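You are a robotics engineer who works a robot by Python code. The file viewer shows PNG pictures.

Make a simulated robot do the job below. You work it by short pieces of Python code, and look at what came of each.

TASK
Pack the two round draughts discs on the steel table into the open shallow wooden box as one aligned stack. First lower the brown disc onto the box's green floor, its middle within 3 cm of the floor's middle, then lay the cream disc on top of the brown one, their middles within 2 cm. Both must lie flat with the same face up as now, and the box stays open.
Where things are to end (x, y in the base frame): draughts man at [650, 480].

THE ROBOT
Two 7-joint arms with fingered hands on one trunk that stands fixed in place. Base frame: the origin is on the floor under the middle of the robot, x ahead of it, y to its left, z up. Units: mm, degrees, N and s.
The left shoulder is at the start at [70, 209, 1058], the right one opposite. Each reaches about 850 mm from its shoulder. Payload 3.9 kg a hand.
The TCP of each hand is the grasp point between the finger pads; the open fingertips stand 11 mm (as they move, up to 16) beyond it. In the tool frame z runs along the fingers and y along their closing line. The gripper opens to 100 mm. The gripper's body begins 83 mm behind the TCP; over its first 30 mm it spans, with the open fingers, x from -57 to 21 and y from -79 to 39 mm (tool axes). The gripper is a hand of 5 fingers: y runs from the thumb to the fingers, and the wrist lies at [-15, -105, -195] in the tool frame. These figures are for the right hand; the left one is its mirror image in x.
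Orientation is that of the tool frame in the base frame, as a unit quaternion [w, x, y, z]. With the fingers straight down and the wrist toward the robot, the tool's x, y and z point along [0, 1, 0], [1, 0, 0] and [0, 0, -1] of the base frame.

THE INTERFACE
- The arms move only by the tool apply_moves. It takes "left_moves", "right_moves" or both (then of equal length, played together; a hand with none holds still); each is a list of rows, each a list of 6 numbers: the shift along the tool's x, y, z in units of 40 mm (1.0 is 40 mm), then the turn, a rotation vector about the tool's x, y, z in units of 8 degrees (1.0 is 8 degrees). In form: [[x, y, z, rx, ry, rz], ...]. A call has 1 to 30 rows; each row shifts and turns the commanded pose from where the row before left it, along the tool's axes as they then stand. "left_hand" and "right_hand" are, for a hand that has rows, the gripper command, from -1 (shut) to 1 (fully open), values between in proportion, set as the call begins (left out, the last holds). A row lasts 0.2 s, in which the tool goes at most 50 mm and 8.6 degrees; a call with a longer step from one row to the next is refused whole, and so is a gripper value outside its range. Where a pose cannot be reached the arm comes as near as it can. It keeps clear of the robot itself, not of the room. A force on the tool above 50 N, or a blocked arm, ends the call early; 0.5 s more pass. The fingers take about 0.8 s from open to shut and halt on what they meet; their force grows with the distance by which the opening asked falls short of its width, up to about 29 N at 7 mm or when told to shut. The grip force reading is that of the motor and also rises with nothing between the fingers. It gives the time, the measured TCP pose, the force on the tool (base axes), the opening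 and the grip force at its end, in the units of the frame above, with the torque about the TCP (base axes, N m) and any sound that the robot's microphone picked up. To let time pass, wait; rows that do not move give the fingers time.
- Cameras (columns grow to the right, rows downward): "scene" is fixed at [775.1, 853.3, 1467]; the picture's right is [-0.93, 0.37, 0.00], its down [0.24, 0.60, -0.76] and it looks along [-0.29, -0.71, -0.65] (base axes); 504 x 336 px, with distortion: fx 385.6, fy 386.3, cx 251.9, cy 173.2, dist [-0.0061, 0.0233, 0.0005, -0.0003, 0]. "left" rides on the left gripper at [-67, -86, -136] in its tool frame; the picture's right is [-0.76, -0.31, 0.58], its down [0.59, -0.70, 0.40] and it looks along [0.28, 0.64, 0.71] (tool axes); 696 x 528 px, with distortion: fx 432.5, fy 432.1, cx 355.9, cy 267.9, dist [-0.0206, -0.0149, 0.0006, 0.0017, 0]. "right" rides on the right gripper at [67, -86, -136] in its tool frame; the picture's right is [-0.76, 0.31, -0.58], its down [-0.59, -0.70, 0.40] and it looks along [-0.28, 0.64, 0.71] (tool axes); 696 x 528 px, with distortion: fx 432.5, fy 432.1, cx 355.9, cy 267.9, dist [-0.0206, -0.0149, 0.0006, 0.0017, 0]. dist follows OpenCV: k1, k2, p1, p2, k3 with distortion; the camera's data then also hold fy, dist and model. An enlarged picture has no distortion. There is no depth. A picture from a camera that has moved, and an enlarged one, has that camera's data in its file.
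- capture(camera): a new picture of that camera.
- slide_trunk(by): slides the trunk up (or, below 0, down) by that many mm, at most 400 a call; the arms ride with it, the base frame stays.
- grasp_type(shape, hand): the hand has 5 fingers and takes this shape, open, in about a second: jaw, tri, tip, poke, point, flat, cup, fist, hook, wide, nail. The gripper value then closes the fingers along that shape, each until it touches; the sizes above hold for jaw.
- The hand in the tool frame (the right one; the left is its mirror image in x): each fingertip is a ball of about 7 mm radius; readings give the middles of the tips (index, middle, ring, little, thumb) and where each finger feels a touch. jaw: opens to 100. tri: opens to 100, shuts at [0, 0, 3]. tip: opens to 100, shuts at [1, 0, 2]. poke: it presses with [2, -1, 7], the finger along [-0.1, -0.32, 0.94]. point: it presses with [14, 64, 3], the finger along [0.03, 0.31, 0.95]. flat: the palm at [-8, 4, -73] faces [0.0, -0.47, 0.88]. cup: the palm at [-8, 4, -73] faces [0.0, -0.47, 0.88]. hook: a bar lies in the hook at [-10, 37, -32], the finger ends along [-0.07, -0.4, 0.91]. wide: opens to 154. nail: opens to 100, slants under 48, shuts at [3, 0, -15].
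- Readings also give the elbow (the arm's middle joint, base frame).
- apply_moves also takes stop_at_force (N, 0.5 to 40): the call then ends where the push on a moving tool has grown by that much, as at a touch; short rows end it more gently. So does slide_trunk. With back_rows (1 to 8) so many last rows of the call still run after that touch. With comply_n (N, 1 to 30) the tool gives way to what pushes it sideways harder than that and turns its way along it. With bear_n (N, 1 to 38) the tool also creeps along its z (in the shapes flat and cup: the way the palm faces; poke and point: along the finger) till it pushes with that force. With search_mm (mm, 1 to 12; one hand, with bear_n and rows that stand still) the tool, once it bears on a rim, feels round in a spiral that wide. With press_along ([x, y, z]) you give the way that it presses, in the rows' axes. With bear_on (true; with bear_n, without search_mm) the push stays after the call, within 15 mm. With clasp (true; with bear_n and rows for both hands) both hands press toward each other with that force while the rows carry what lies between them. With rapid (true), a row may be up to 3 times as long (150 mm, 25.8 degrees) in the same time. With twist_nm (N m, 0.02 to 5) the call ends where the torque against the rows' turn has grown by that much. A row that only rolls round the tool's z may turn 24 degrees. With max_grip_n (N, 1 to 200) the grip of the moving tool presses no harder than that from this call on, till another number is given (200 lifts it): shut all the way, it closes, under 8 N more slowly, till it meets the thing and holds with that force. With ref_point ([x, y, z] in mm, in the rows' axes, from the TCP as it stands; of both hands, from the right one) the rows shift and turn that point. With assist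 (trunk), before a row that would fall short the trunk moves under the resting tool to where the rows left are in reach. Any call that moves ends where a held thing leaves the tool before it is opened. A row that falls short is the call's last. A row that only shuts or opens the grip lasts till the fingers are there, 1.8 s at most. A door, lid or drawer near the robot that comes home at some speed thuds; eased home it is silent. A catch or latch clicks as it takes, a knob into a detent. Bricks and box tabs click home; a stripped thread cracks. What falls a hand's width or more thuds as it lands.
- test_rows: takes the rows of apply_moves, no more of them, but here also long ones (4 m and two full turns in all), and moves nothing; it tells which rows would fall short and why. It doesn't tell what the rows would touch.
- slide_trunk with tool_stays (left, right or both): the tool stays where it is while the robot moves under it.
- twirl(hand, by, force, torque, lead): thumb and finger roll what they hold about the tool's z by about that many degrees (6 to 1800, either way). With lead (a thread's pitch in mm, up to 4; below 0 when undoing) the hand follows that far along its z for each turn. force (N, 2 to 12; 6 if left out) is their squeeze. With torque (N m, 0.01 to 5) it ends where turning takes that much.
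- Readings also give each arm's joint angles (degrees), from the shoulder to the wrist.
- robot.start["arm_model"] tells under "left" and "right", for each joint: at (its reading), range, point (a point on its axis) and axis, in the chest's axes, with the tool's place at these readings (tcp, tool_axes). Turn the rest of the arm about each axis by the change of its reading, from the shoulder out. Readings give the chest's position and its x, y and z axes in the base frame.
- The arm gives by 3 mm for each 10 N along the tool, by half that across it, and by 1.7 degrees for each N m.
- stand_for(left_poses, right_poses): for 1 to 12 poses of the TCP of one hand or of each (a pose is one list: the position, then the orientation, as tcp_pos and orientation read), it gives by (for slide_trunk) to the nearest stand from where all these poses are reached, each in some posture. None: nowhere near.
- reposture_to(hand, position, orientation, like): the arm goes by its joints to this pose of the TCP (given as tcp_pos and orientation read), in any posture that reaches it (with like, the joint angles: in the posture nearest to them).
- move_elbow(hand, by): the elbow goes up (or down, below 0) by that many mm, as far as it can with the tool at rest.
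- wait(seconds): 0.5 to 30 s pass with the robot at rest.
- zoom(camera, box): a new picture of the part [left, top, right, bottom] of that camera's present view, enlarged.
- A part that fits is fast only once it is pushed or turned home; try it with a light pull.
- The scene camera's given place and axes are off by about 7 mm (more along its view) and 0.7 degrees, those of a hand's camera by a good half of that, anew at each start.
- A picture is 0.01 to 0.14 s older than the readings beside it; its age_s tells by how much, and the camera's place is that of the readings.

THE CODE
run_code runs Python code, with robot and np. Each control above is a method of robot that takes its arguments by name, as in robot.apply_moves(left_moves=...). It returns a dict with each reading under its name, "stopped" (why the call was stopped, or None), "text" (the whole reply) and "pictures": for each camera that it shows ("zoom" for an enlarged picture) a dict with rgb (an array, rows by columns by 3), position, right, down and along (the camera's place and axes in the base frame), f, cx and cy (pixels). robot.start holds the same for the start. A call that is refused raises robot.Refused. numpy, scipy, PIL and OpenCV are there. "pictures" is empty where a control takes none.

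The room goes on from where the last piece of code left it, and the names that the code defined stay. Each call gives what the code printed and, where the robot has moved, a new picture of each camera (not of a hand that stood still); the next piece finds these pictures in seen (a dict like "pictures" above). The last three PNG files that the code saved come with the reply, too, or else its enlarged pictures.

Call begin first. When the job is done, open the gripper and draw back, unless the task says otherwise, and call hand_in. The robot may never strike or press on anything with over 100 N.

Request:
begin()

```text
The code runs in /workdir/runs/start0.
time: 0.0
left_tcp_pos: [404.3, 464.2, 1012.6]
left_orientation: [0.001, 0.563, 0.826, 0.001]
left_contact_force: [0.0, -0.6, 0.0]
left_moment: [-0.01, 0.0, -0.01]
left_gripper_width: 99.7
left_grasp_force: 0.0
left_shape: jaw
left_fingertips: [[-6.6, 55.0, 0.2], [11.6, 57.1, 4.4], [27.7, 59.0, 0.1], [43.1, 53.3, -20.7], [0.9, -58.4, 3.1]]
left_joint angles: [135.2, 107.9, 79.8, 121.5, -66.9, -115.4, 69.0]
left_elbow: [32.6, 491.4, 1015.0]
right_tcp_pos: [481.9, -0.5, 1097.9]
right_orientation: [0.0, 0.564, 0.826, 0.001]
right_contact_force: [-0.4, -0.3, -0.7]
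right_moment: [-0.01, -0.05, -0.01]
right_gripper_width: 99.8
right_grasp_force: 0.0
right_shape: jaw
right_fingertips: [[6.9, 54.9, -0.2], [-11.5, 56.3, 3.6], [-27.3, 56.5, -0.1], [-42.8, 53.5, -21.0], [-0.2, -58.3, 2.6]]
right_joint angles: [158.0, 28.0, 54.9, 106.0, 104.0, 64.9, -154.5]
right_elbow: [185.7, -323.1, 1296.5]
trunk travel left (down, up): [-700.0, 140.0]
chest position: [0.1, 1.0, 1058.1]
chest axes: [[1.0, 0.0, 0.0], [0.0, 1.0, 0.0], [0.0, 0.0, 1.0]]
at 0 s; pictures: scene, right, left
```

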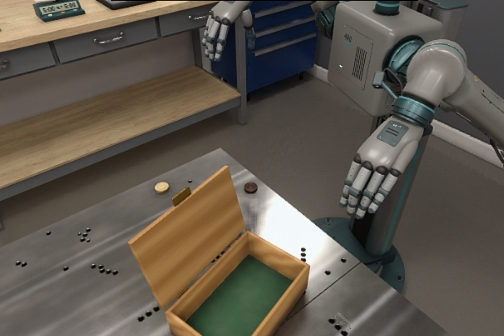

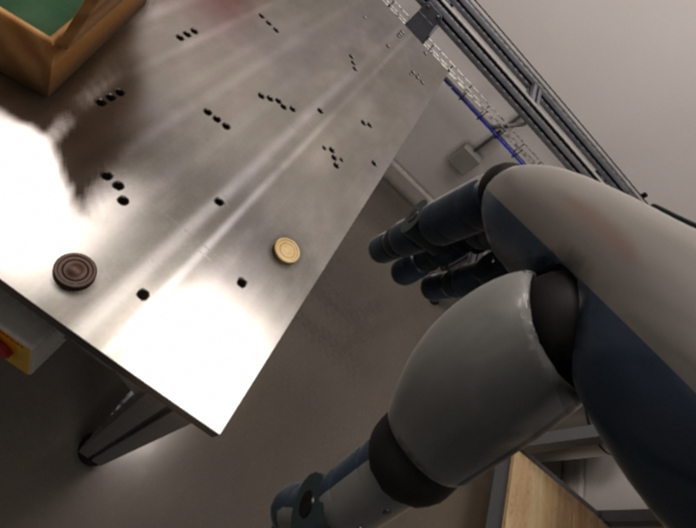

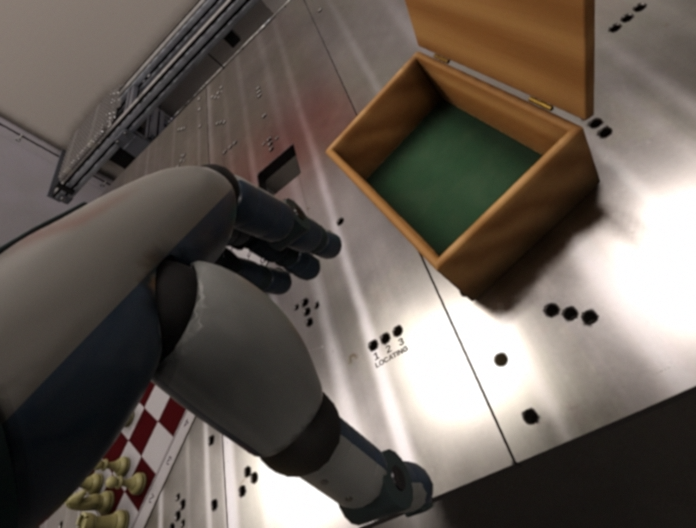

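```python
import json
s=robot.start
for k,v in s.items():
    if k not in('pictures','text'): print(k, v)
for c,p in s['pictures'].items():
    print(c,{k:(v if k!='rgb' else v.shape) for k,v in p.items()})
from PIL import Image
for c,p in s['pictures'].items():
    im=Image.fromarray(p['rgb']); im=im.resize((im.width*2,im.height*2),Image.LANCZOS); im.save(f'{c}0.png')
```

```text
stopped None
time 0.0
left_tcp_pos [404.3, 464.2, 1012.6]
left_orientation [0.001, 0.563, 0.826, 0.001]
left_contact_force [0.0, -0.6, 0.0]
left_moment [-0.01, 0.0, -0.01]
left_gripper_width 99.7
left_grasp_force 0.0
left_shape jaw
left_fingertips [[-6.6, 55.0, 0.2], [11.6, 57.1, 4.4], [27.7, 59.0, 0.1], [43.1, 53.3, -20.7], [0.9, -58.4, 3.1]]
left_joint angles [135.2, 107.9, 79.8, 121.5, -66.9, -115.4, 69.0]
left_elbow [32.6, 491.4, 1015.0]
right_tcp_pos [481.9, -0.5, 1097.9]
right_orientation [0.0, 0.564, 0.826, 0.001]
right_contact_force [-0.4, -0.3, -0.7]
right_moment [-0.01, -0.05, -0.01]
right_gripper_width 99.8
right_grasp_force 0.0
right_shape jaw
right_fingertips [[6.9, 54.9, -0.2], [-11.5, 56.3, 3.6], [-27.3, 56.5, -0.1], [-42.8, 53.5, -21.0], [-0.2, -58.3, 2.6]]
right_joint angles [158.0, 28.0, 54.9, 106.0, 104.0, 64.9, -154.5]
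right_elbow [185.7, -323.1, 1296.5]
trunk travel left (down, up) [-700.0, 140.0]
chest position [0.1, 1.0, 1058.1]
chest axes [[1.0, 0.0, 0.0], [0.0, 1.0, 0.0], [0.0, 0.0, 1.0]]
arm_model {'left': {'at': [135.16, 107.89, 79.81, 121.48, -66.91, -115.42, 68.99], 'range': [[-66.0, 170.0], [-23.0, 147.0], [-147.0, 147.0], [2.0, 144.0], [-164.0, 164.0], [-164.0, 164.0], [-172.0, 172.0]], 'point': [[70.0, 139.5, 0.0], [70.0, 208.7, 0.0], [51.3, 291.0, -18.8], [30.9, 491.9, -46.7], [122.1, 494.9, 18.0], [301.5, 440.1, 149.4], [332.3, 452.2, 105.5]], 'axis': [[0.0, -1.0, 0.0], [-0.7091, 0.0, 0.7051], [0.2165, -0.9517, 0.2178], [0.5792, -0.0543, -0.8133], [-0.7833, 0.2392, -0.5738], [-0.7682, -0.6342, -0.0873], [-0.5605, -0.2196, 0.7985]], 'slides': [False, False, False, False, False, False, False], 'tcp': [404.9, 464.5, -45.5], 'tool_axes': [[-0.3646, 0.9312, 0.0002], [0.9312, 0.3646, 0.0002], [0.0001, 0.0003, -1.0]]}, 'right': {'at': [158.03, 27.96, 54.85, 105.98, 103.97, 64.92, -154.52], 'range': [[-66.0, 170.0], [-23.0, 147.0], [-147.0, 147.0], [2.0, 144.0], [-164.0, 164.0], [-164.0, 164.0], [-172.0, 172.0]], 'point': [[70.0, -139.5, 0.0], [70.0, -208.8, 0.0], [98.5, -249.3, 70.8], [185.3, -322.4, 240.2], [260.6, -241.1, 254.9], [388.9, -52.5, 234.1], [419.8, -40.4, 190.3]], 'axis': [[0.0, -1.0, 0.0], [0.9274, 0.0, -0.3741], [0.3304, -0.4688, 0.8192], [-0.6574, 0.5085, 0.5562], [0.5601, 0.8234, -0.0907], [-0.2808, 0.7298, -0.6233], [0.5615, 0.2201, -0.7977]], 'slides': [False, False, False, False, False, False, False], 'tcp': [481.7, 0.0, 39.4], 'tool_axes': [[-0.3645, 0.9312, 0.0004], [0.9312, 0.3644, 0.0015], [0.0013, 0.0009, -1.0]]}}
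scene {'position': array([ 775.1,  853.3, 1467. ]), 'right': array([-0.9271,  0.3747,  0.    ]), 'down': array([ 0.2424,  0.5996, -0.7627]), 'along': array([-0.2858, -0.7071, -0.6468]), 'f': 385.6, 'cx': 251.9, 'cy': 173.2, 'fy': 386.3, 'dist': array([-0.0061,  0.0233,  0.0005, -0.0003,  0.    ]), 'model': 'radial', 'age_s': 0.032, 'rgb': (336, 504, 3)}
right {'position': array([ 378.3,   30. , 1233.9]), 'right': array([ 0.5599, -0.5941,  0.5775]), 'down': array([-0.4402, -0.8038, -0.4002]), 'along': array([ 0.7019, -0.0301, -0.7116]), 'f': 432.5, 'cx': 355.9, 'cy': 267.9, 'fy': 432.1, 'dist': array([-0.0206, -0.0149,  0.0006,  0.0017,  0.    ]), 'model': 'radial', 'age_s': 0.016, 'rgb': (528, 696, 3)}
left {'position': array([ 349. ,  370.4, 1149.1]), 'right': array([-0.0086, -0.8158, -0.5784]), 'down': array([-0.8688,  0.2925, -0.3997]), 'along': array([ 0.4952,  0.4989, -0.7112]), 'f': 432.5, 'cx': 355.9, 'cy': 267.9, 'fy': 432.1, 'dist': array([-0.0206, -0.0149,  0.0006,  0.0017,  0.    ]), 'model': 'radial', 'age_s': 0.047, 'rgb': (528, 696, 3)}
at 0 s; pictures: scene0.png, right0.png, left0.png
```

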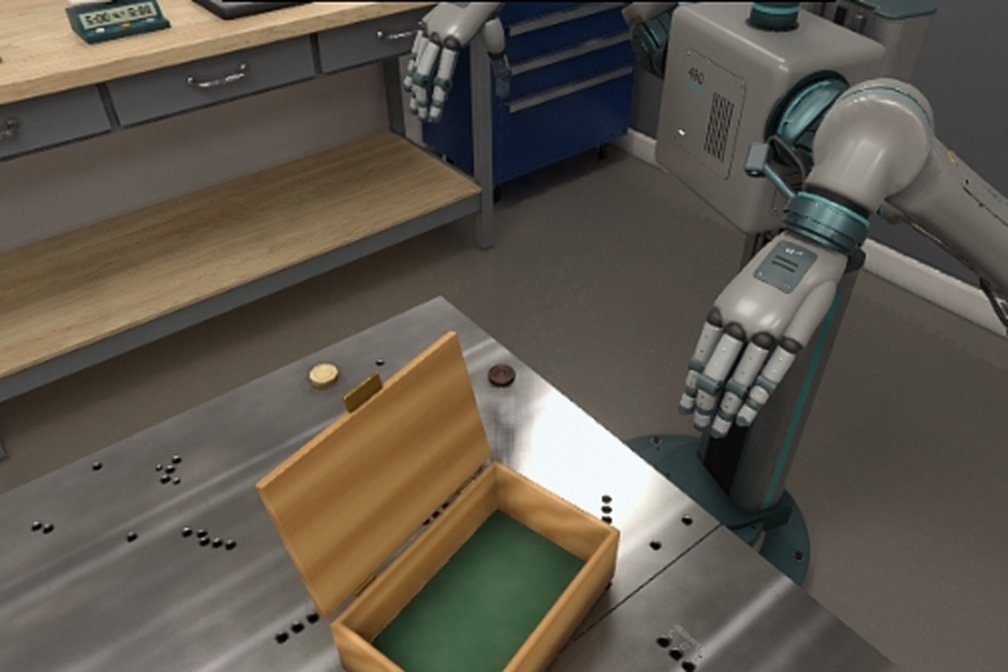

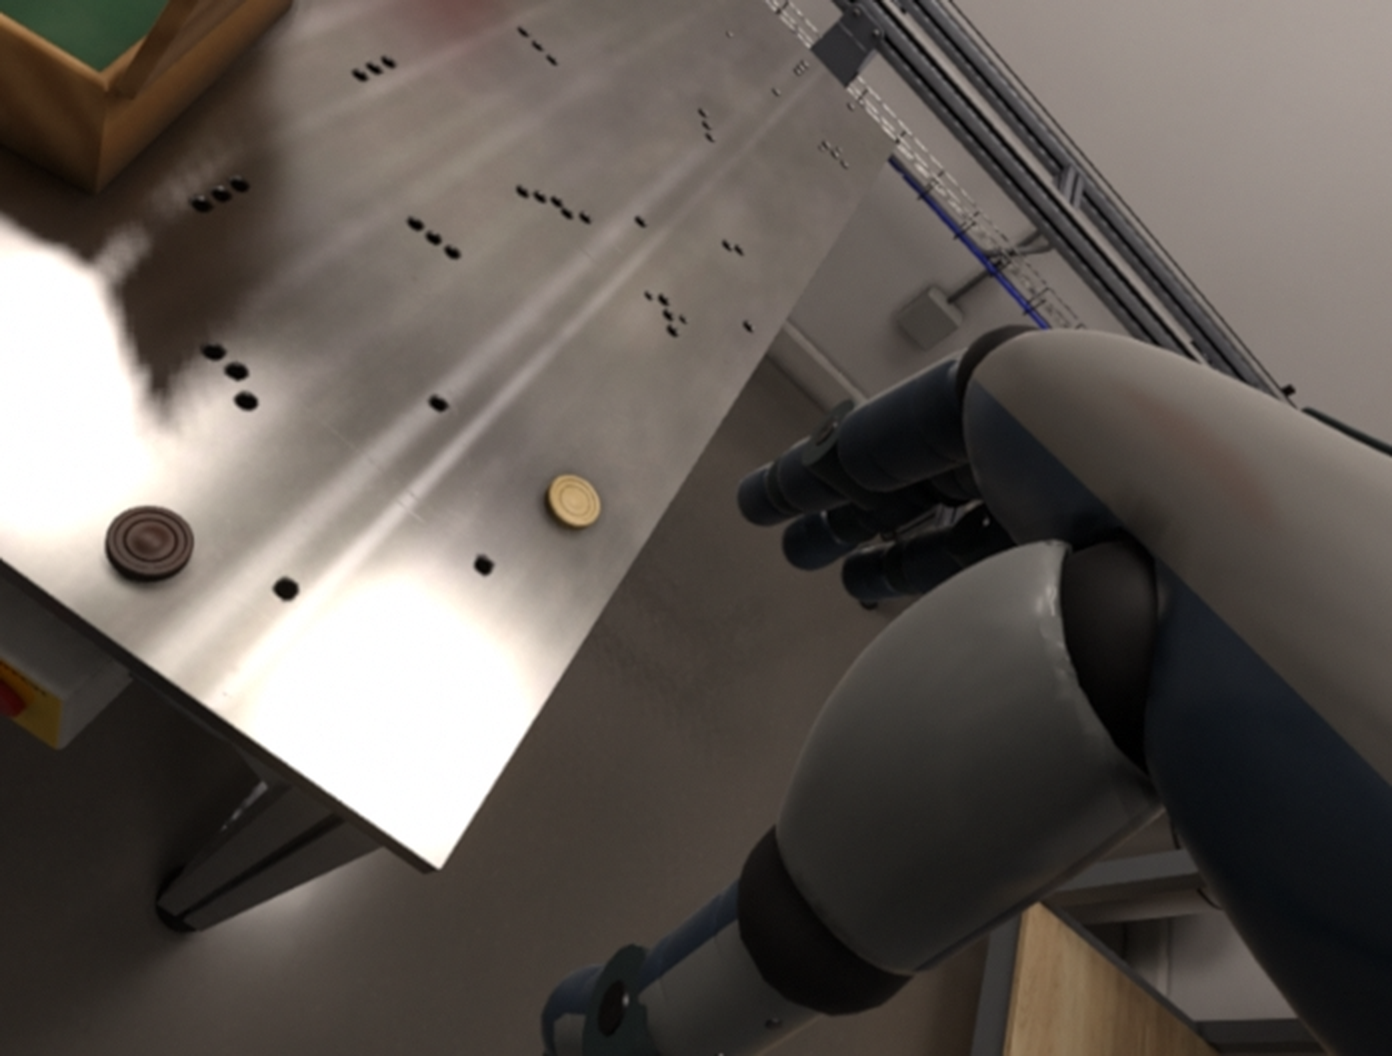

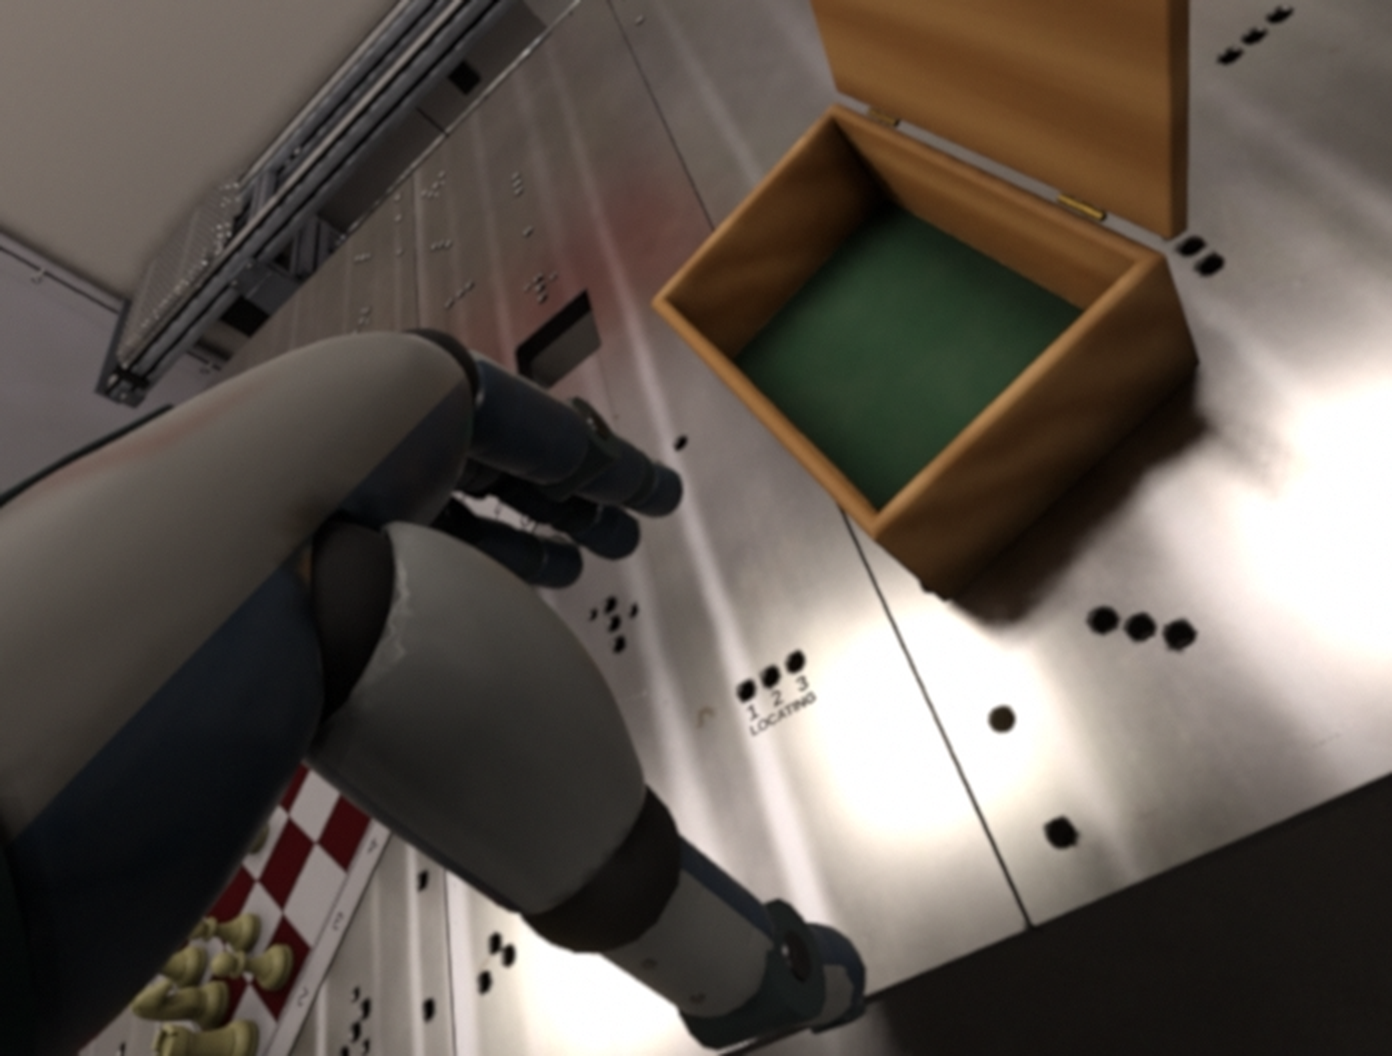

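```python
import cv2
from scipy.spatial.transform import Rotation as Rot
def ray(p,u,v):
    K=np.array([[p['f'],0,p['cx']],[0,p.get('fy',p['f']),p['cy']],[0,0,1.]])
    d=p.get('dist',None)
    if d is None: d=np.zeros(5)
    xy=cv2.undistortPoints(np.array([[[u,v]]],float),K,np.array(d,float))[0,0]
    r=xy[0]*np.array(p['right'])+xy[1]*np.array(p['down'])+np.array(p['along'])
    return np.array(p['position'],float), r/np.linalg.norm(r)
def onz(p,u,v,z):
    o,r=ray(p,u,v); return o+r*(z-o[2])/r[2]
def tri(*obs):
    A=np.zeros((3,3));b=np.zeros(3);rs=[]
    for p,u,v in obs:
        o,r=ray(p,u,v);M=np.eye(3)-np.outer(r,r);A+=M;b+=M@o;rs.append((o,M))
    x=np.linalg.solve(A,b)
    return x.round(1),[round(float(np.linalg.norm(M@(x-o))),1) for o,M in rs]
def proj(p,X):
    X=np.atleast_2d(X).astype(float)-p['position']
    c=np.stack([X@p['right'],X@p['down'],X@p['along']],1)
    K=np.array([[p['f'],0,p['cx']],[0,p.get('fy',p['f']),p['cy']],[0,0,1.]])
    d=p.get('dist',None)
    if d is None: d=np.zeros(5)
    return cv2.projectPoints(c,np.zeros(3),np.zeros(3),K,np.array(d,float))[0][:,0]
P0=s['pictures'];S,R,L=P0['scene'],P0['right'],P0['left']
print('brown',tri((S,250.5,187.5),(R,74.5,270.5)))
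print('cream',tri((S,161.5,187),(R,287,250)))
print('table corner',tri((S,220.5,148),(R,220,434)))
print('box near-hinge',tri((S,248,231.5),(L,580,127)))
print('box near front',tri((S,309,263.5),(L,438,268)))
print('box far hinge',tri((S,166,312),(L,417,53)))
print('hole',tri((S,343.5,260),(L,530,416)),tri((S,327.5,272.5),(L,500.5,359)))
z1=robot.zoom(camera='right',box=[34,230,114,310])
z2=robot.zoom(camera='right',box=[247,210,327,290])
z3=robot.zoom(camera='scene',box=[110,150,330,336])
```

```text
brown (array([506.7, 173. , 799.3]), [2.5, 2.5])
cream (array([719.1,  85.7, 802.4]), [4.5, 4.5])
table corner (array([522.8, -31.5, 790.9]), [5.6, 5.6])
box near-hinge (array([589.3, 365.7, 872.9]), [3.4, 3.4])
box near front (array([512.9, 485.8, 875.2]), [0.9, 0.9])
box far hinge (array([780.6, 481.2, 872.9]), [1.0, 1.0])
hole (array([409.2, 458.6, 801.2]), [2.2, 2.2]) (array([456.2, 473. , 800.9]), [2.0, 2.0])
at 0 s; pictures: 002_zoom.png, 003_zoom.png, 004_zoom.png
```

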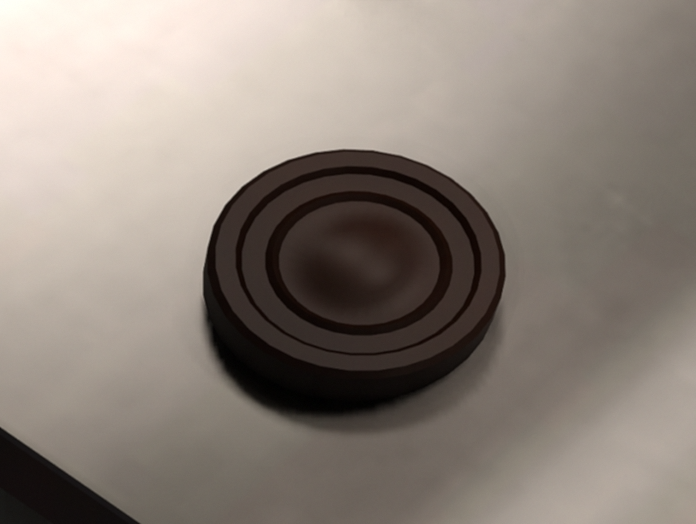

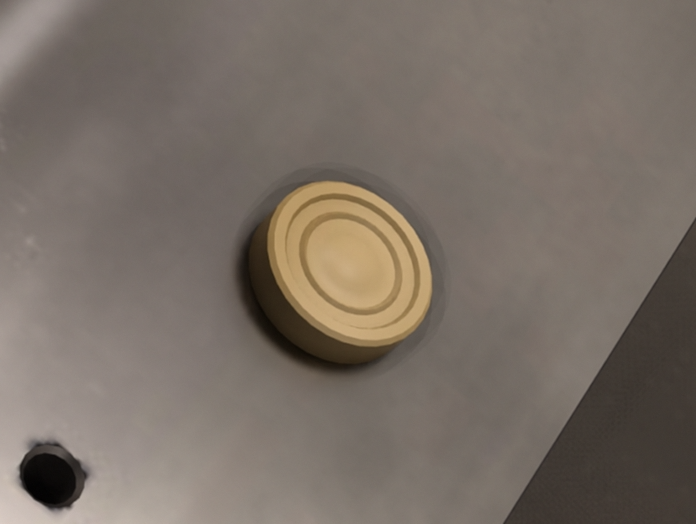

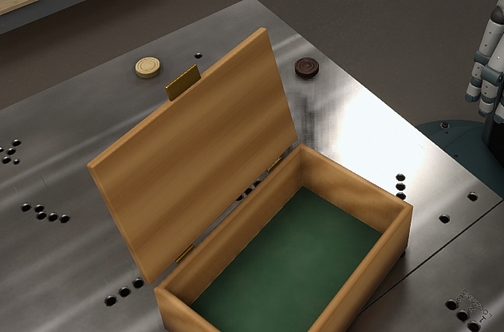

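```python
np.set_printoptions(precision=2,suppress=True,linewidth=150)
st=dict(s)
def upd(r):
    for k,v in r.items():
        if k not in('pictures',): st[k]=v
    return r
def q2R(q): return Rot.from_quat([q[1],q[2],q[3],q[0]]).as_matrix()
def R2q(M):
    q=Rot.from_matrix(M).as_quat(); return [float(q[3]),float(q[0]),float(q[1]),float(q[2])]
def Rdown(yaw):
    a=np.radians(yaw); y=np.array([np.cos(a),np.sin(a),0]); z=np.array([0,0,-1.]); return np.stack([np.cross(y,z),y,z],1)
def pose(h): return np.array(st[h+'_tcp_pos'],float), q2R(st[h+'_orientation'])
def mkrows(p0,R0,p1,R1,step=30,rstep=6,n=None):
    p1=np.array(p1,float)
    rv=Rot.from_matrix(R0.T@R1).as_rotvec()
    if n is None: n=int(max(1,np.ceil(np.linalg.norm(p1-p0)/step),np.ceil(np.degrees(np.linalg.norm(rv))/rstep)))
    rows=[];Rc=R0.copy()
    for i in range(n):
        d=Rc.T@((p1-p0)/n)
        rows.append([float(x) for x in list(d/40)+list(np.degrees(rv/n)/8)])
        Rc=Rc@Rot.from_rotvec(rv/n).as_matrix()
    return rows
def show(h='left'):
    p,M=pose(h)
    print(f"t={st['time']} stop={st.get('stopped')} {h} pos",p,'yaw %.1f'%np.degrees(np.arctan2(M[1,1],M[0,1])),'z',M[:,2].round(3),'F',st[h+'_contact_force'],'w',st[h+'_gripper_width'],'g',st[h+'_grasp_force'],'elbow',st[h+'_elbow'])
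def goto(h,p1,R1=None,step=30,rstep=6,grip=None,still=0,**kw):
    p0,R0=pose(h)
    if R1 is None: R1=R0
    rows=mkrows(p0,R0,p1,R1,step,rstep)+[[0]*6]*still
    a={h+'_moves':rows}
    if grip is not None: a[h+'_hand']=grip
    r=upd(robot.apply_moves(**a,**kw)); show(h); return r
def test(h,wps):
    p0,R0=pose(h);rows=[]
    for p1,R1 in wps:
        rows+=mkrows(p0,R0,p1,R1,step=150,rstep=25); p0,R0=np.array(p1,float),R1
    r=robot.test_rows(**{h+'_moves':rows}); print(r['text'] if 'text' in r else r)
print('bench leg',onz(S,243,123,0))
print('lid top', tri((S,226,166),(S,226,166.01),(L,594,0)) )
for nm,uv in dict(a=(580,127),b=(438,268),c=(417,53),d=(326,151)).items(): print(nm,onz(L,*uv,874))
test('right',[([450,-220,1100],Rdown(21))])
test('left',[([480,200,1012],Rdown(0)),([507,173,805],Rdown(0)),([507,173,960],Rdown(0)),([719,86,960],Rdown(0)),([719,86,805],Rdown(0))])
test('left',[([647,484,1012],Rdown(0)),([647,484,810],Rdown(0))])
```

```text
bench leg [  -17.55 -1272.74     0.  ]
lid top (array([600.6, 315.8, 990.1]), [16.2, 16.2, 32.4])
a [591.37 363.15 874.  ]
b [514.31 485.7  874.  ]
c [780.06 480.22 874.  ]
d [706.62 603.24 874.  ]
right hand would fall short: row 2 (row 2: joint 7 at its end (1 is at the shoulder); short by 56.0 mm and 1.0 degrees; another posture of the arm reaches the last pose; with assist the robot looks for a place from which the rows are in reach)
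right fingertips at the last pose, as now bent (base frame): [[499.0, -194.0, 1100.0], [507.0, -209.0, 1096.0], [513.0, -225.0, 1100.0], [515.0, -241.0, 1121.0], [396.0, -240.0, 1097.0]]
every row is in reach
left fingertips at the last pose, as now bent (base frame): [[774.0, 80.0, 804.0], [776.0, 97.0, 800.0], [777.0, 114.0, 804.0], [773.0, 129.0, 825.0], [661.0, 86.0, 802.0]]
every row is in reach
left fingertips at the last pose, as now bent (base frame): [[702.0, 478.0, 809.0], [704.0, 495.0, 805.0], [705.0, 512.0, 809.0], [701.0, 527.0, 830.0], [589.0, 484.0, 807.0]]
at 0 s; pictures: scene
```

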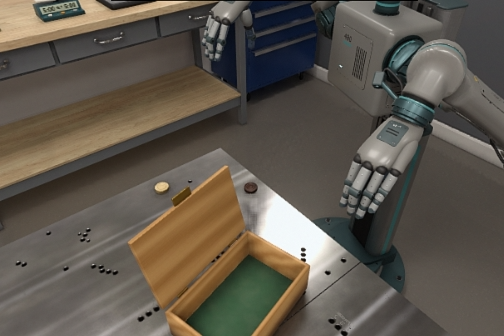

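```python
for p,y in [([450,-150,1100],0),([450,-180,1100],-10),([480,-130,1100],21),([450,-150,1100],40),([500,-200,1100],0)]:
    print(p,y); test('right',[(p,Rdown(y))])
```

```text
[450, -150, 1100] 0
every row is in reach
right fingertips at the last pose, as now bent (base frame): [[505.0, -143.0, 1100.0], [507.0, -160.0, 1096.0], [507.0, -177.0, 1100.0], [503.0, -192.0, 1121.0], [392.0, -150.0, 1097.0]]
[450, -180, 1100] -10
every row is in reach
right fingertips at the last pose, as now bent (base frame): [[505.0, -183.0, 1100.0], [504.0, -200.0, 1096.0], [501.0, -217.0, 1100.0], [495.0, -231.0, 1121.0], [393.0, -169.0, 1097.0]]
[480, -130, 1100] 21
every row is in reach
right fingertips at the last pose, as now bent (base frame): [[529.0, -104.0, 1100.0], [537.0, -119.0, 1096.0], [543.0, -135.0, 1100.0], [545.0, -151.0, 1121.0], [426.0, -150.0, 1097.0]]
[450, -150, 1100] 40
right hand would fall short: row 2 (row 2: joint 7 at its end (1 is at the shoulder); short by 68.0 mm and 9.0 degrees; another posture of the arm reaches the last pose; with assist the robot looks for a place from which the rows are in reach)
right fingertips at the last pose, as now bent (base frame): [[488.0, -110.0, 1100.0], [501.0, -121.0, 1096.0], [511.0, -134.0, 1100.0], [518.0, -148.0, 1121.0], [405.0, -187.0, 1097.0]]
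[500, -200, 1100] 0
every row is in reach
right fingertips at the last pose, as now bent (base frame): [[555.0, -193.0, 1100.0], [557.0, -210.0, 1096.0], [557.0, -227.0, 1100.0], [553.0, -242.0, 1121.0], [442.0, -200.0, 1097.0]]
at 0 s; pictures: scene
```

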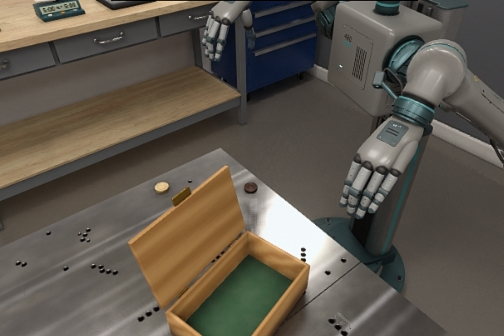

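```python
goto('right',[480,-170,1100],Rdown(8))
r=upd(robot.grasp_type(shape='nail',hand='left')); print(r['text'])
for g in (0.2,0.0,-0.1,-0.2,-0.3,-0.4):
    r=upd(robot.apply_moves(left_moves=[[0]*6]*3,left_hand=g)); print(g,r['left_gripper_width'],r['left_fingertips'])
```

```text
t=1.7 stop=None right pos [ 480.2 -170.  1098.1] yaw 8.2 z [ 0.01  0.01 -1.  ] F [-0.6, -0.1, 0.0] w 99.8 g 0.2 elbow [155.6, -442.0, 1208.9]
time: 2.6
left_tcp_pos: [404.2, 464.0, 1012.7]
left_orientation: [0.001, 0.563, 0.826, 0.001]
left_contact_force: [0.3, 0.0, -0.4]
left_moment: [0.04, -0.01, -0.02]
left_gripper_width: 99.7
left_grasp_force: 0.1
left_shape: nail
left_fingertips: [[-1.6, 55.1, -0.6], [8.6, -10.0, -28.8], [24.7, -15.3, -34.8], [35.0, -14.8, -41.1], [0.9, -58.4, 3.1]]
left_joint angles: [135.2, 107.8, 79.9, 121.4, -66.8, -115.6, 69.1]
left_elbow: [29.6, 490.6, 1009.8]
right_tcp_pos: [480.5, -169.7, 1098.3]
right_orientation: [0.002, 0.656, 0.755, 0.001]
right_contact_force: [-0.2, 0.0, -0.6]
right_moment: [-0.03, 0.03, 0.0]
right_gripper_width: 99.8
right_grasp_force: 0.0
right_shape: jaw
right_fingertips: [[6.9, 54.9, -0.2], [-11.5, 56.3, 3.6], [-27.3, 56.5, -0.1], [-42.8, 53.5, -21.0], [-0.2, -58.3, 2.6]]
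right_joint angles: [155.6, 58.3, 58.4, 115.1, 77.9, 88.2, -161.5]
right_elbow: [157.3, -441.8, 1211.6]
trunk travel left (down, up): [-700.0, 140.0]
chest position: [0.4, -0.1, 1056.7]
chest axes: [[1.0, 0.0, 0.0], [0.0, 1.0, 0.0001], [0.0, -0.0001, 1.0]]
0.2 60.3 [[-0.3, 37.2, -5.5], [9.7, -12.1, -31.2], [23.6, -16.4, -41.1], [33.6, -15.6, -49.2], [0.2, -38.2, -6.2]]
0.0 49.9 [[-1.5, 32.2, -11.2], [8.9, -12.6, -33.1], [24.0, -16.7, -41.3], [33.6, -15.6, -49.2], [-0.8, -32.5, -11.3]]
-0.1 44.5 [[-0.4, 29.4, -14.7], [8.4, -12.5, -31.7], [24.0, -16.7, -41.3], [33.9, -15.8, -49.8], [-1.2, -28.6, -13.3]]
-0.2 39.9 [[-1.6, 26.4, -14.3], [8.4, -12.5, -31.7], [24.0, -16.7, -41.3], [33.4, -16.6, -48.8], [-2.1, -27.2, -13.8]]
-0.3 33.7 [[-1.4, 23.3, -14.0], [8.7, -12.2, -32.8], [23.4, -17.5, -40.4], [33.6, -15.5, -48.5], [-1.6, -24.9, -15.4]]
-0.4 30.5 [[-1.6, 21.7, -13.9], [9.7, -11.5, -32.2], [23.6, -16.9, -41.1], [33.1, -15.3, -49.4], [-1.5, -22.8, -14.7]]
at 10 s; pictures: scene, right, left
```

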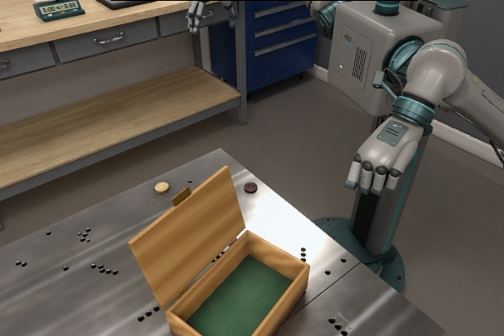

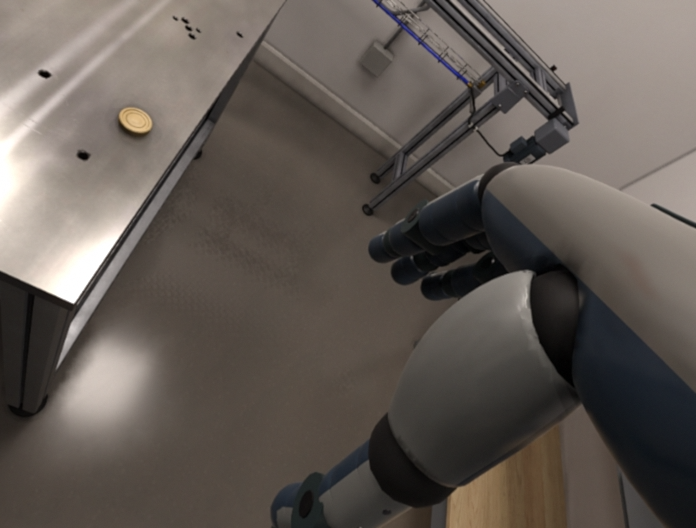

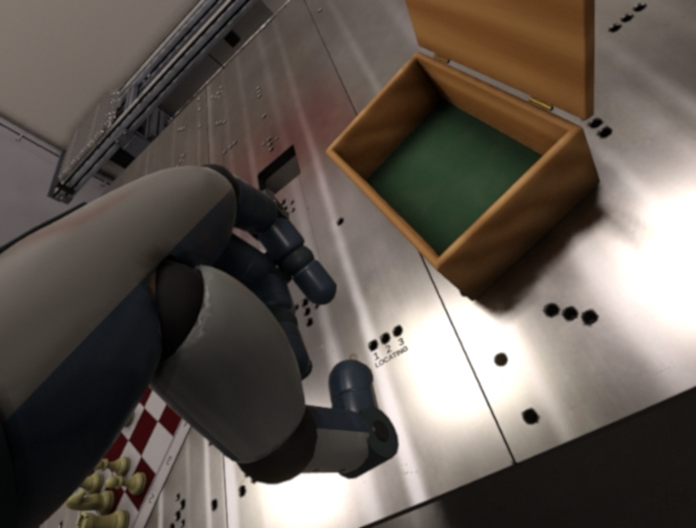

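```python
for sh in ('tri','tip'):
    r=upd(robot.grasp_type(shape=sh,hand='left'))
    for g in (0.0,-0.2,-0.35):
        r=upd(robot.apply_moves(left_moves=[[0]*6]*4,left_hand=g)); print(sh,g,r['left_gripper_width'],r['left_fingertips'])
    p=robot.capture(camera='left')['pictures']['left']; Image.fromarray(p['rgb']).save(sh+'.png')
```

```text
tri 0.0 50.6 [[-7.6, 31.6, 3.8], [8.8, 31.4, 4.6], [22.6, -16.9, -40.5], [33.1, -15.3, -49.4], [0.4, -33.0, 2.9]]
tri -0.2 38.4 [[-8.3, 26.8, 3.8], [9.4, 27.1, 4.8], [22.6, -16.9, -40.5], [33.1, -15.3, -49.4], [-0.4, -27.5, 2.6]]
tri -0.35 32.3 [[-7.7, 23.6, 3.3], [8.6, 22.8, 3.4], [23.1, -17.6, -41.0], [33.1, -15.3, -49.4], [0.0, -24.5, 3.6]]
tip 0.0 54.2 [[-0.1, 31.9, 3.6], [7.9, -11.9, -31.9], [23.1, -17.6, -41.0], [34.5, -15.2, -49.4], [0.0, -32.8, 2.7]]
tip -0.2 39.4 [[-0.2, 27.1, 4.3], [7.9, -11.9, -31.9], [23.7, -16.7, -41.2], [33.2, -16.1, -49.2], [-0.2, -27.7, 2.9]]
tip -0.35 31.5 [[1.1, 22.7, 4.0], [9.5, -11.3, -32.1], [23.7, -16.7, -41.2], [33.2, -16.1, -49.2], [0.1, -24.2, 3.2]]
at 22 s; pictures: scene, tri.png, tip.png
```

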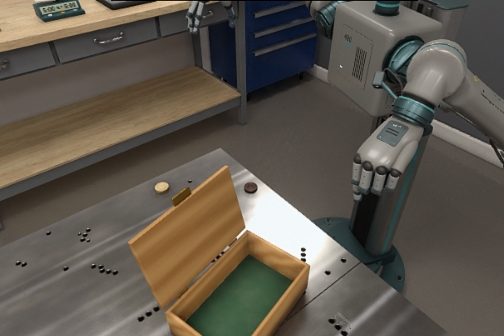

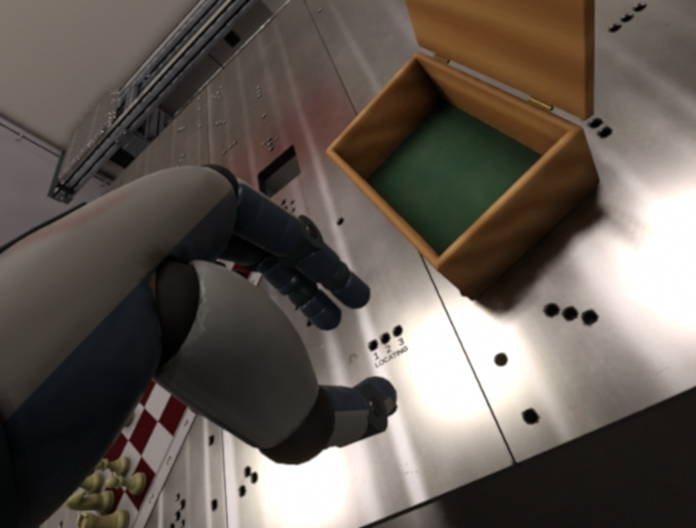

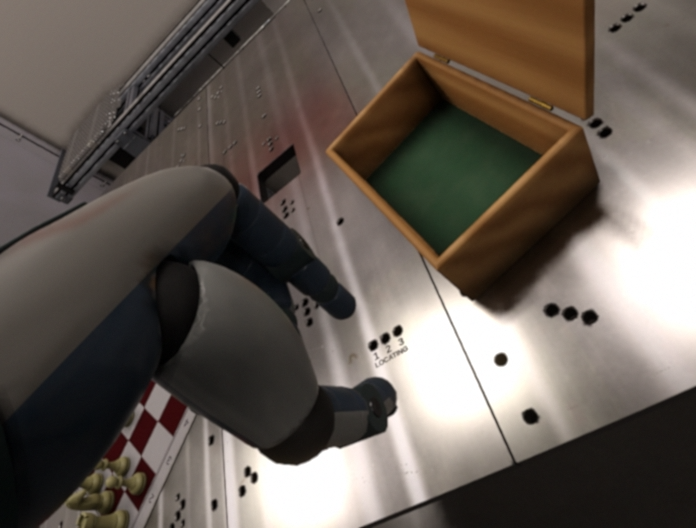

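```python
upd(robot.grasp_type(shape='tri',hand='left'))
goto('left',[440,230,1000],Rdown(0),grip=0.3)
A1=robot.capture(camera='left')['pictures']['left']
Image.fromarray(A1['rgb']).save('A1.png')
goto('left',[495,173,900],Rdown(0),still=2)
A2=robot.capture(camera='left')['pictures']['left']
print(proj(A1,[507,173,802]),proj(A2,[507,173,802]))
```

```text
t=25.4 stop=None left pos [ 440.5  229.1 1000.9] yaw -0.2 z [-0.  0. -1.] F [-0.2, -0.7, 0.3] w 64.6 g 0.1 elbow [128.3, 489.9, 1096.9]
t=27.0 stop=None left pos [493.7 174.7 898.7] yaw 0.0 z [-0.  0. -1.] F [-0.3, -0.2, -0.1] w 64.6 g 0.1 elbow [194.2, 463.1, 1115.6]
[[531.63 305.9 ]] [[451.01 377.36]]
at 27 s; pictures: scene, left, A1.png
```

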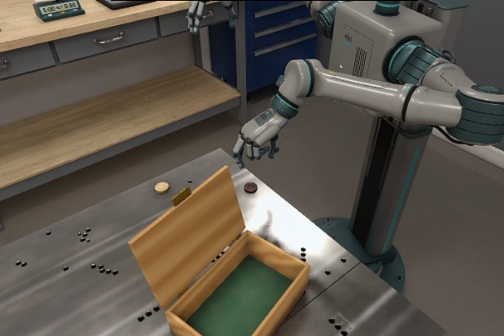

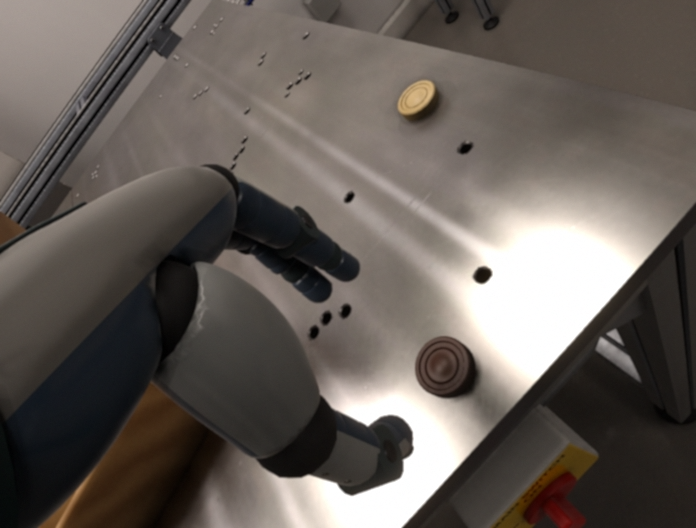

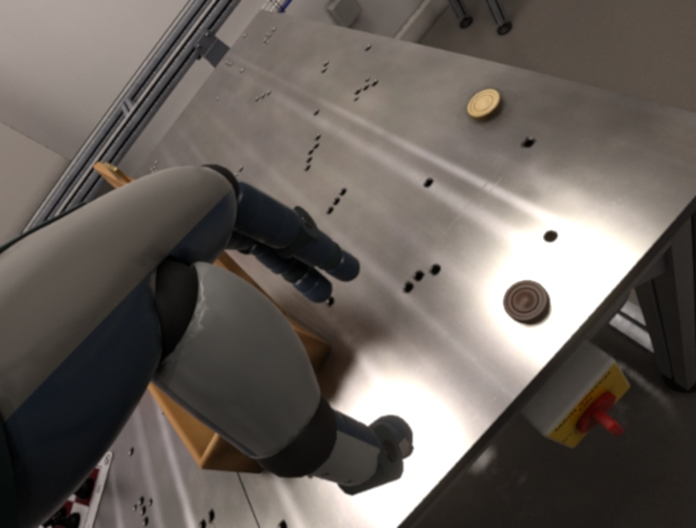

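```python
print('brown',tri((A1,525.5,300),(A2,442.5,365)))
print('cream',tri((A1,483.5,102),(A2,416.5,97)))
print('holeA',tri((A1,550.5,236),(A2,482.5,274.5)),'holeB',tri((A1,528,142.5),(A2,464.5,147.5)),'holeC',tri((A1,428.5,182.5),(A2,349,197)))
print('holeA R',tri((A1,550.5,236),(A2,482.5,274.5),(R,143,294)))
zb=robot.zoom(camera='left',box=[390,322,500,412])['pictures']['zoom']
zc=robot.zoom(camera='left',box=[362,55,472,145])['pictures']['zoom']
print({k:(v if k!='rgb' else v.shape) for k,v in zb.items()})
print({k:(v if k!='rgb' else v.shape) for k,v in A2.items()})
```

```text
brown (array([515.5, 174.2, 801.2]), [0.9, 0.9])
cream (array([726.2,  86.5, 804.9]), [0.8, 0.8])
holeA (array([556.2, 126.3, 791.6]), [1.0, 1.0]) holeB (array([650.3,  84.5, 797.1]), [1.1, 1.1]) holeC (array([693.3, 181.6, 796. ]), [1.2, 1.2])
holeA R (array([552. , 125.2, 795.4]), [1.8, 2.6, 3.9])
{'position': array([ 408.7,  106.9, 1035.8]), 'right': array([-0.31, -0.76, -0.58]), 'down': array([-0.7 ,  0.59, -0.4 ]), 'along': array([ 0.64,  0.28, -0.71]), 'f': 2498.3, 'cx': -168.0, 'cy': -312.7, 'age_s': 0.033, 'rgb': (524, 696, 3)}
{'position': array([ 408.7,  106.9, 1035.8]), 'right': array([-0.31, -0.76, -0.58]), 'down': array([-0.7 ,  0.59, -0.4 ]), 'along': array([ 0.64,  0.28, -0.71]), 'f': 432.5, 'cx': 355.9, 'cy': 267.9, 'fy': 432.1, 'dist': array([-0.02, -0.01,  0.  ,  0.  ,  0.  ]), 'model': 'radial', 'age_s': 0.033, 'rgb': (528, 696, 3)}
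at 27 s; pictures: 041_zoom.png, 042_zoom.png
```

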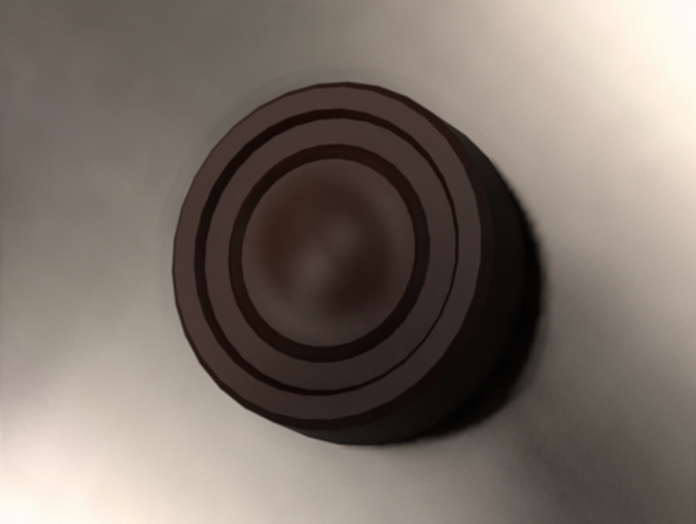

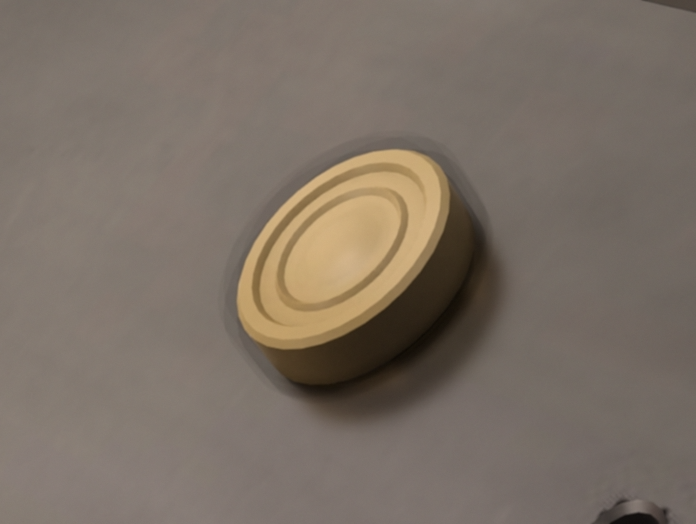

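```python
from scipy.optimize import least_squares
def fitc(p,pts,z):
    X=np.array([onz(p,u,v,z) for u,v in pts])
    f=lambda a: np.hypot(X[:,0]-a[0],X[:,1]-a[1])-a[2]
    r=least_squares(f,[X[:,0].mean(),X[:,1].mean(),17]); return r.x, np.abs(r.fun).max()
def circ(c,r,z,n=90):
    a=np.linspace(0,2*np.pi,n); return np.stack([c[0]+r*np.cos(a),c[1]+r*np.sin(a),np.full(n,z)],1)
def overlay(p,curves,name,sc=2,gamma=1.0):
    im=(255*(p['rgb']/255.)**gamma).astype(np.uint8)
    im=cv2.resize(im,None,fx=sc,fy=sc,interpolation=cv2.INTER_CUBIC)
    for X,col in curves:
        uv=(proj(p,X)+0.5)*sc-0.5
        if len(uv)==1: cv2.drawMarker(im,tuple(int(round(t)) for t in uv[0]),col,cv2.MARKER_CROSS,14,1)
        else: cv2.polylines(im,[np.round(uv*16).astype(np.int32)],False,col,1,cv2.LINE_AA,4)
    Image.fromarray(im).save(name)
cb,e=fitc(zb,[(173,270),(200,168),(345,83),(440,128),(481,235),(440,358),(320,419),(220,376)],804);print(cb,e)
cc,e=fitc(zc,[(238,297),(280,213),(395,150),(441,195),(400,279),(290,340),(250,327)],804);print(cc,e)
overlay(zb,[(circ(cb,cb[2],804),(0,255,0)),(circ(cb,cb[2]+1,803),(255,255,0)),(circ(cb,cb[2]+1,795),(255,0,0))],'ob.png',gamma=0.5)
overlay(zc,[(circ(cc,cc[2],804),(0,255,0)),(circ(cc,cc[2]+1,803),(255,255,0)),(circ(cc,cc[2]+1,795),(255,0,0))],'oc.png',gamma=0.7)
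```

```text
[516.04 174.38  16.97] 0.12273500857045505
[729.62  86.41  16.68] 0.5421717412256335
at 27 s; pictures: ob.png, oc.png
```

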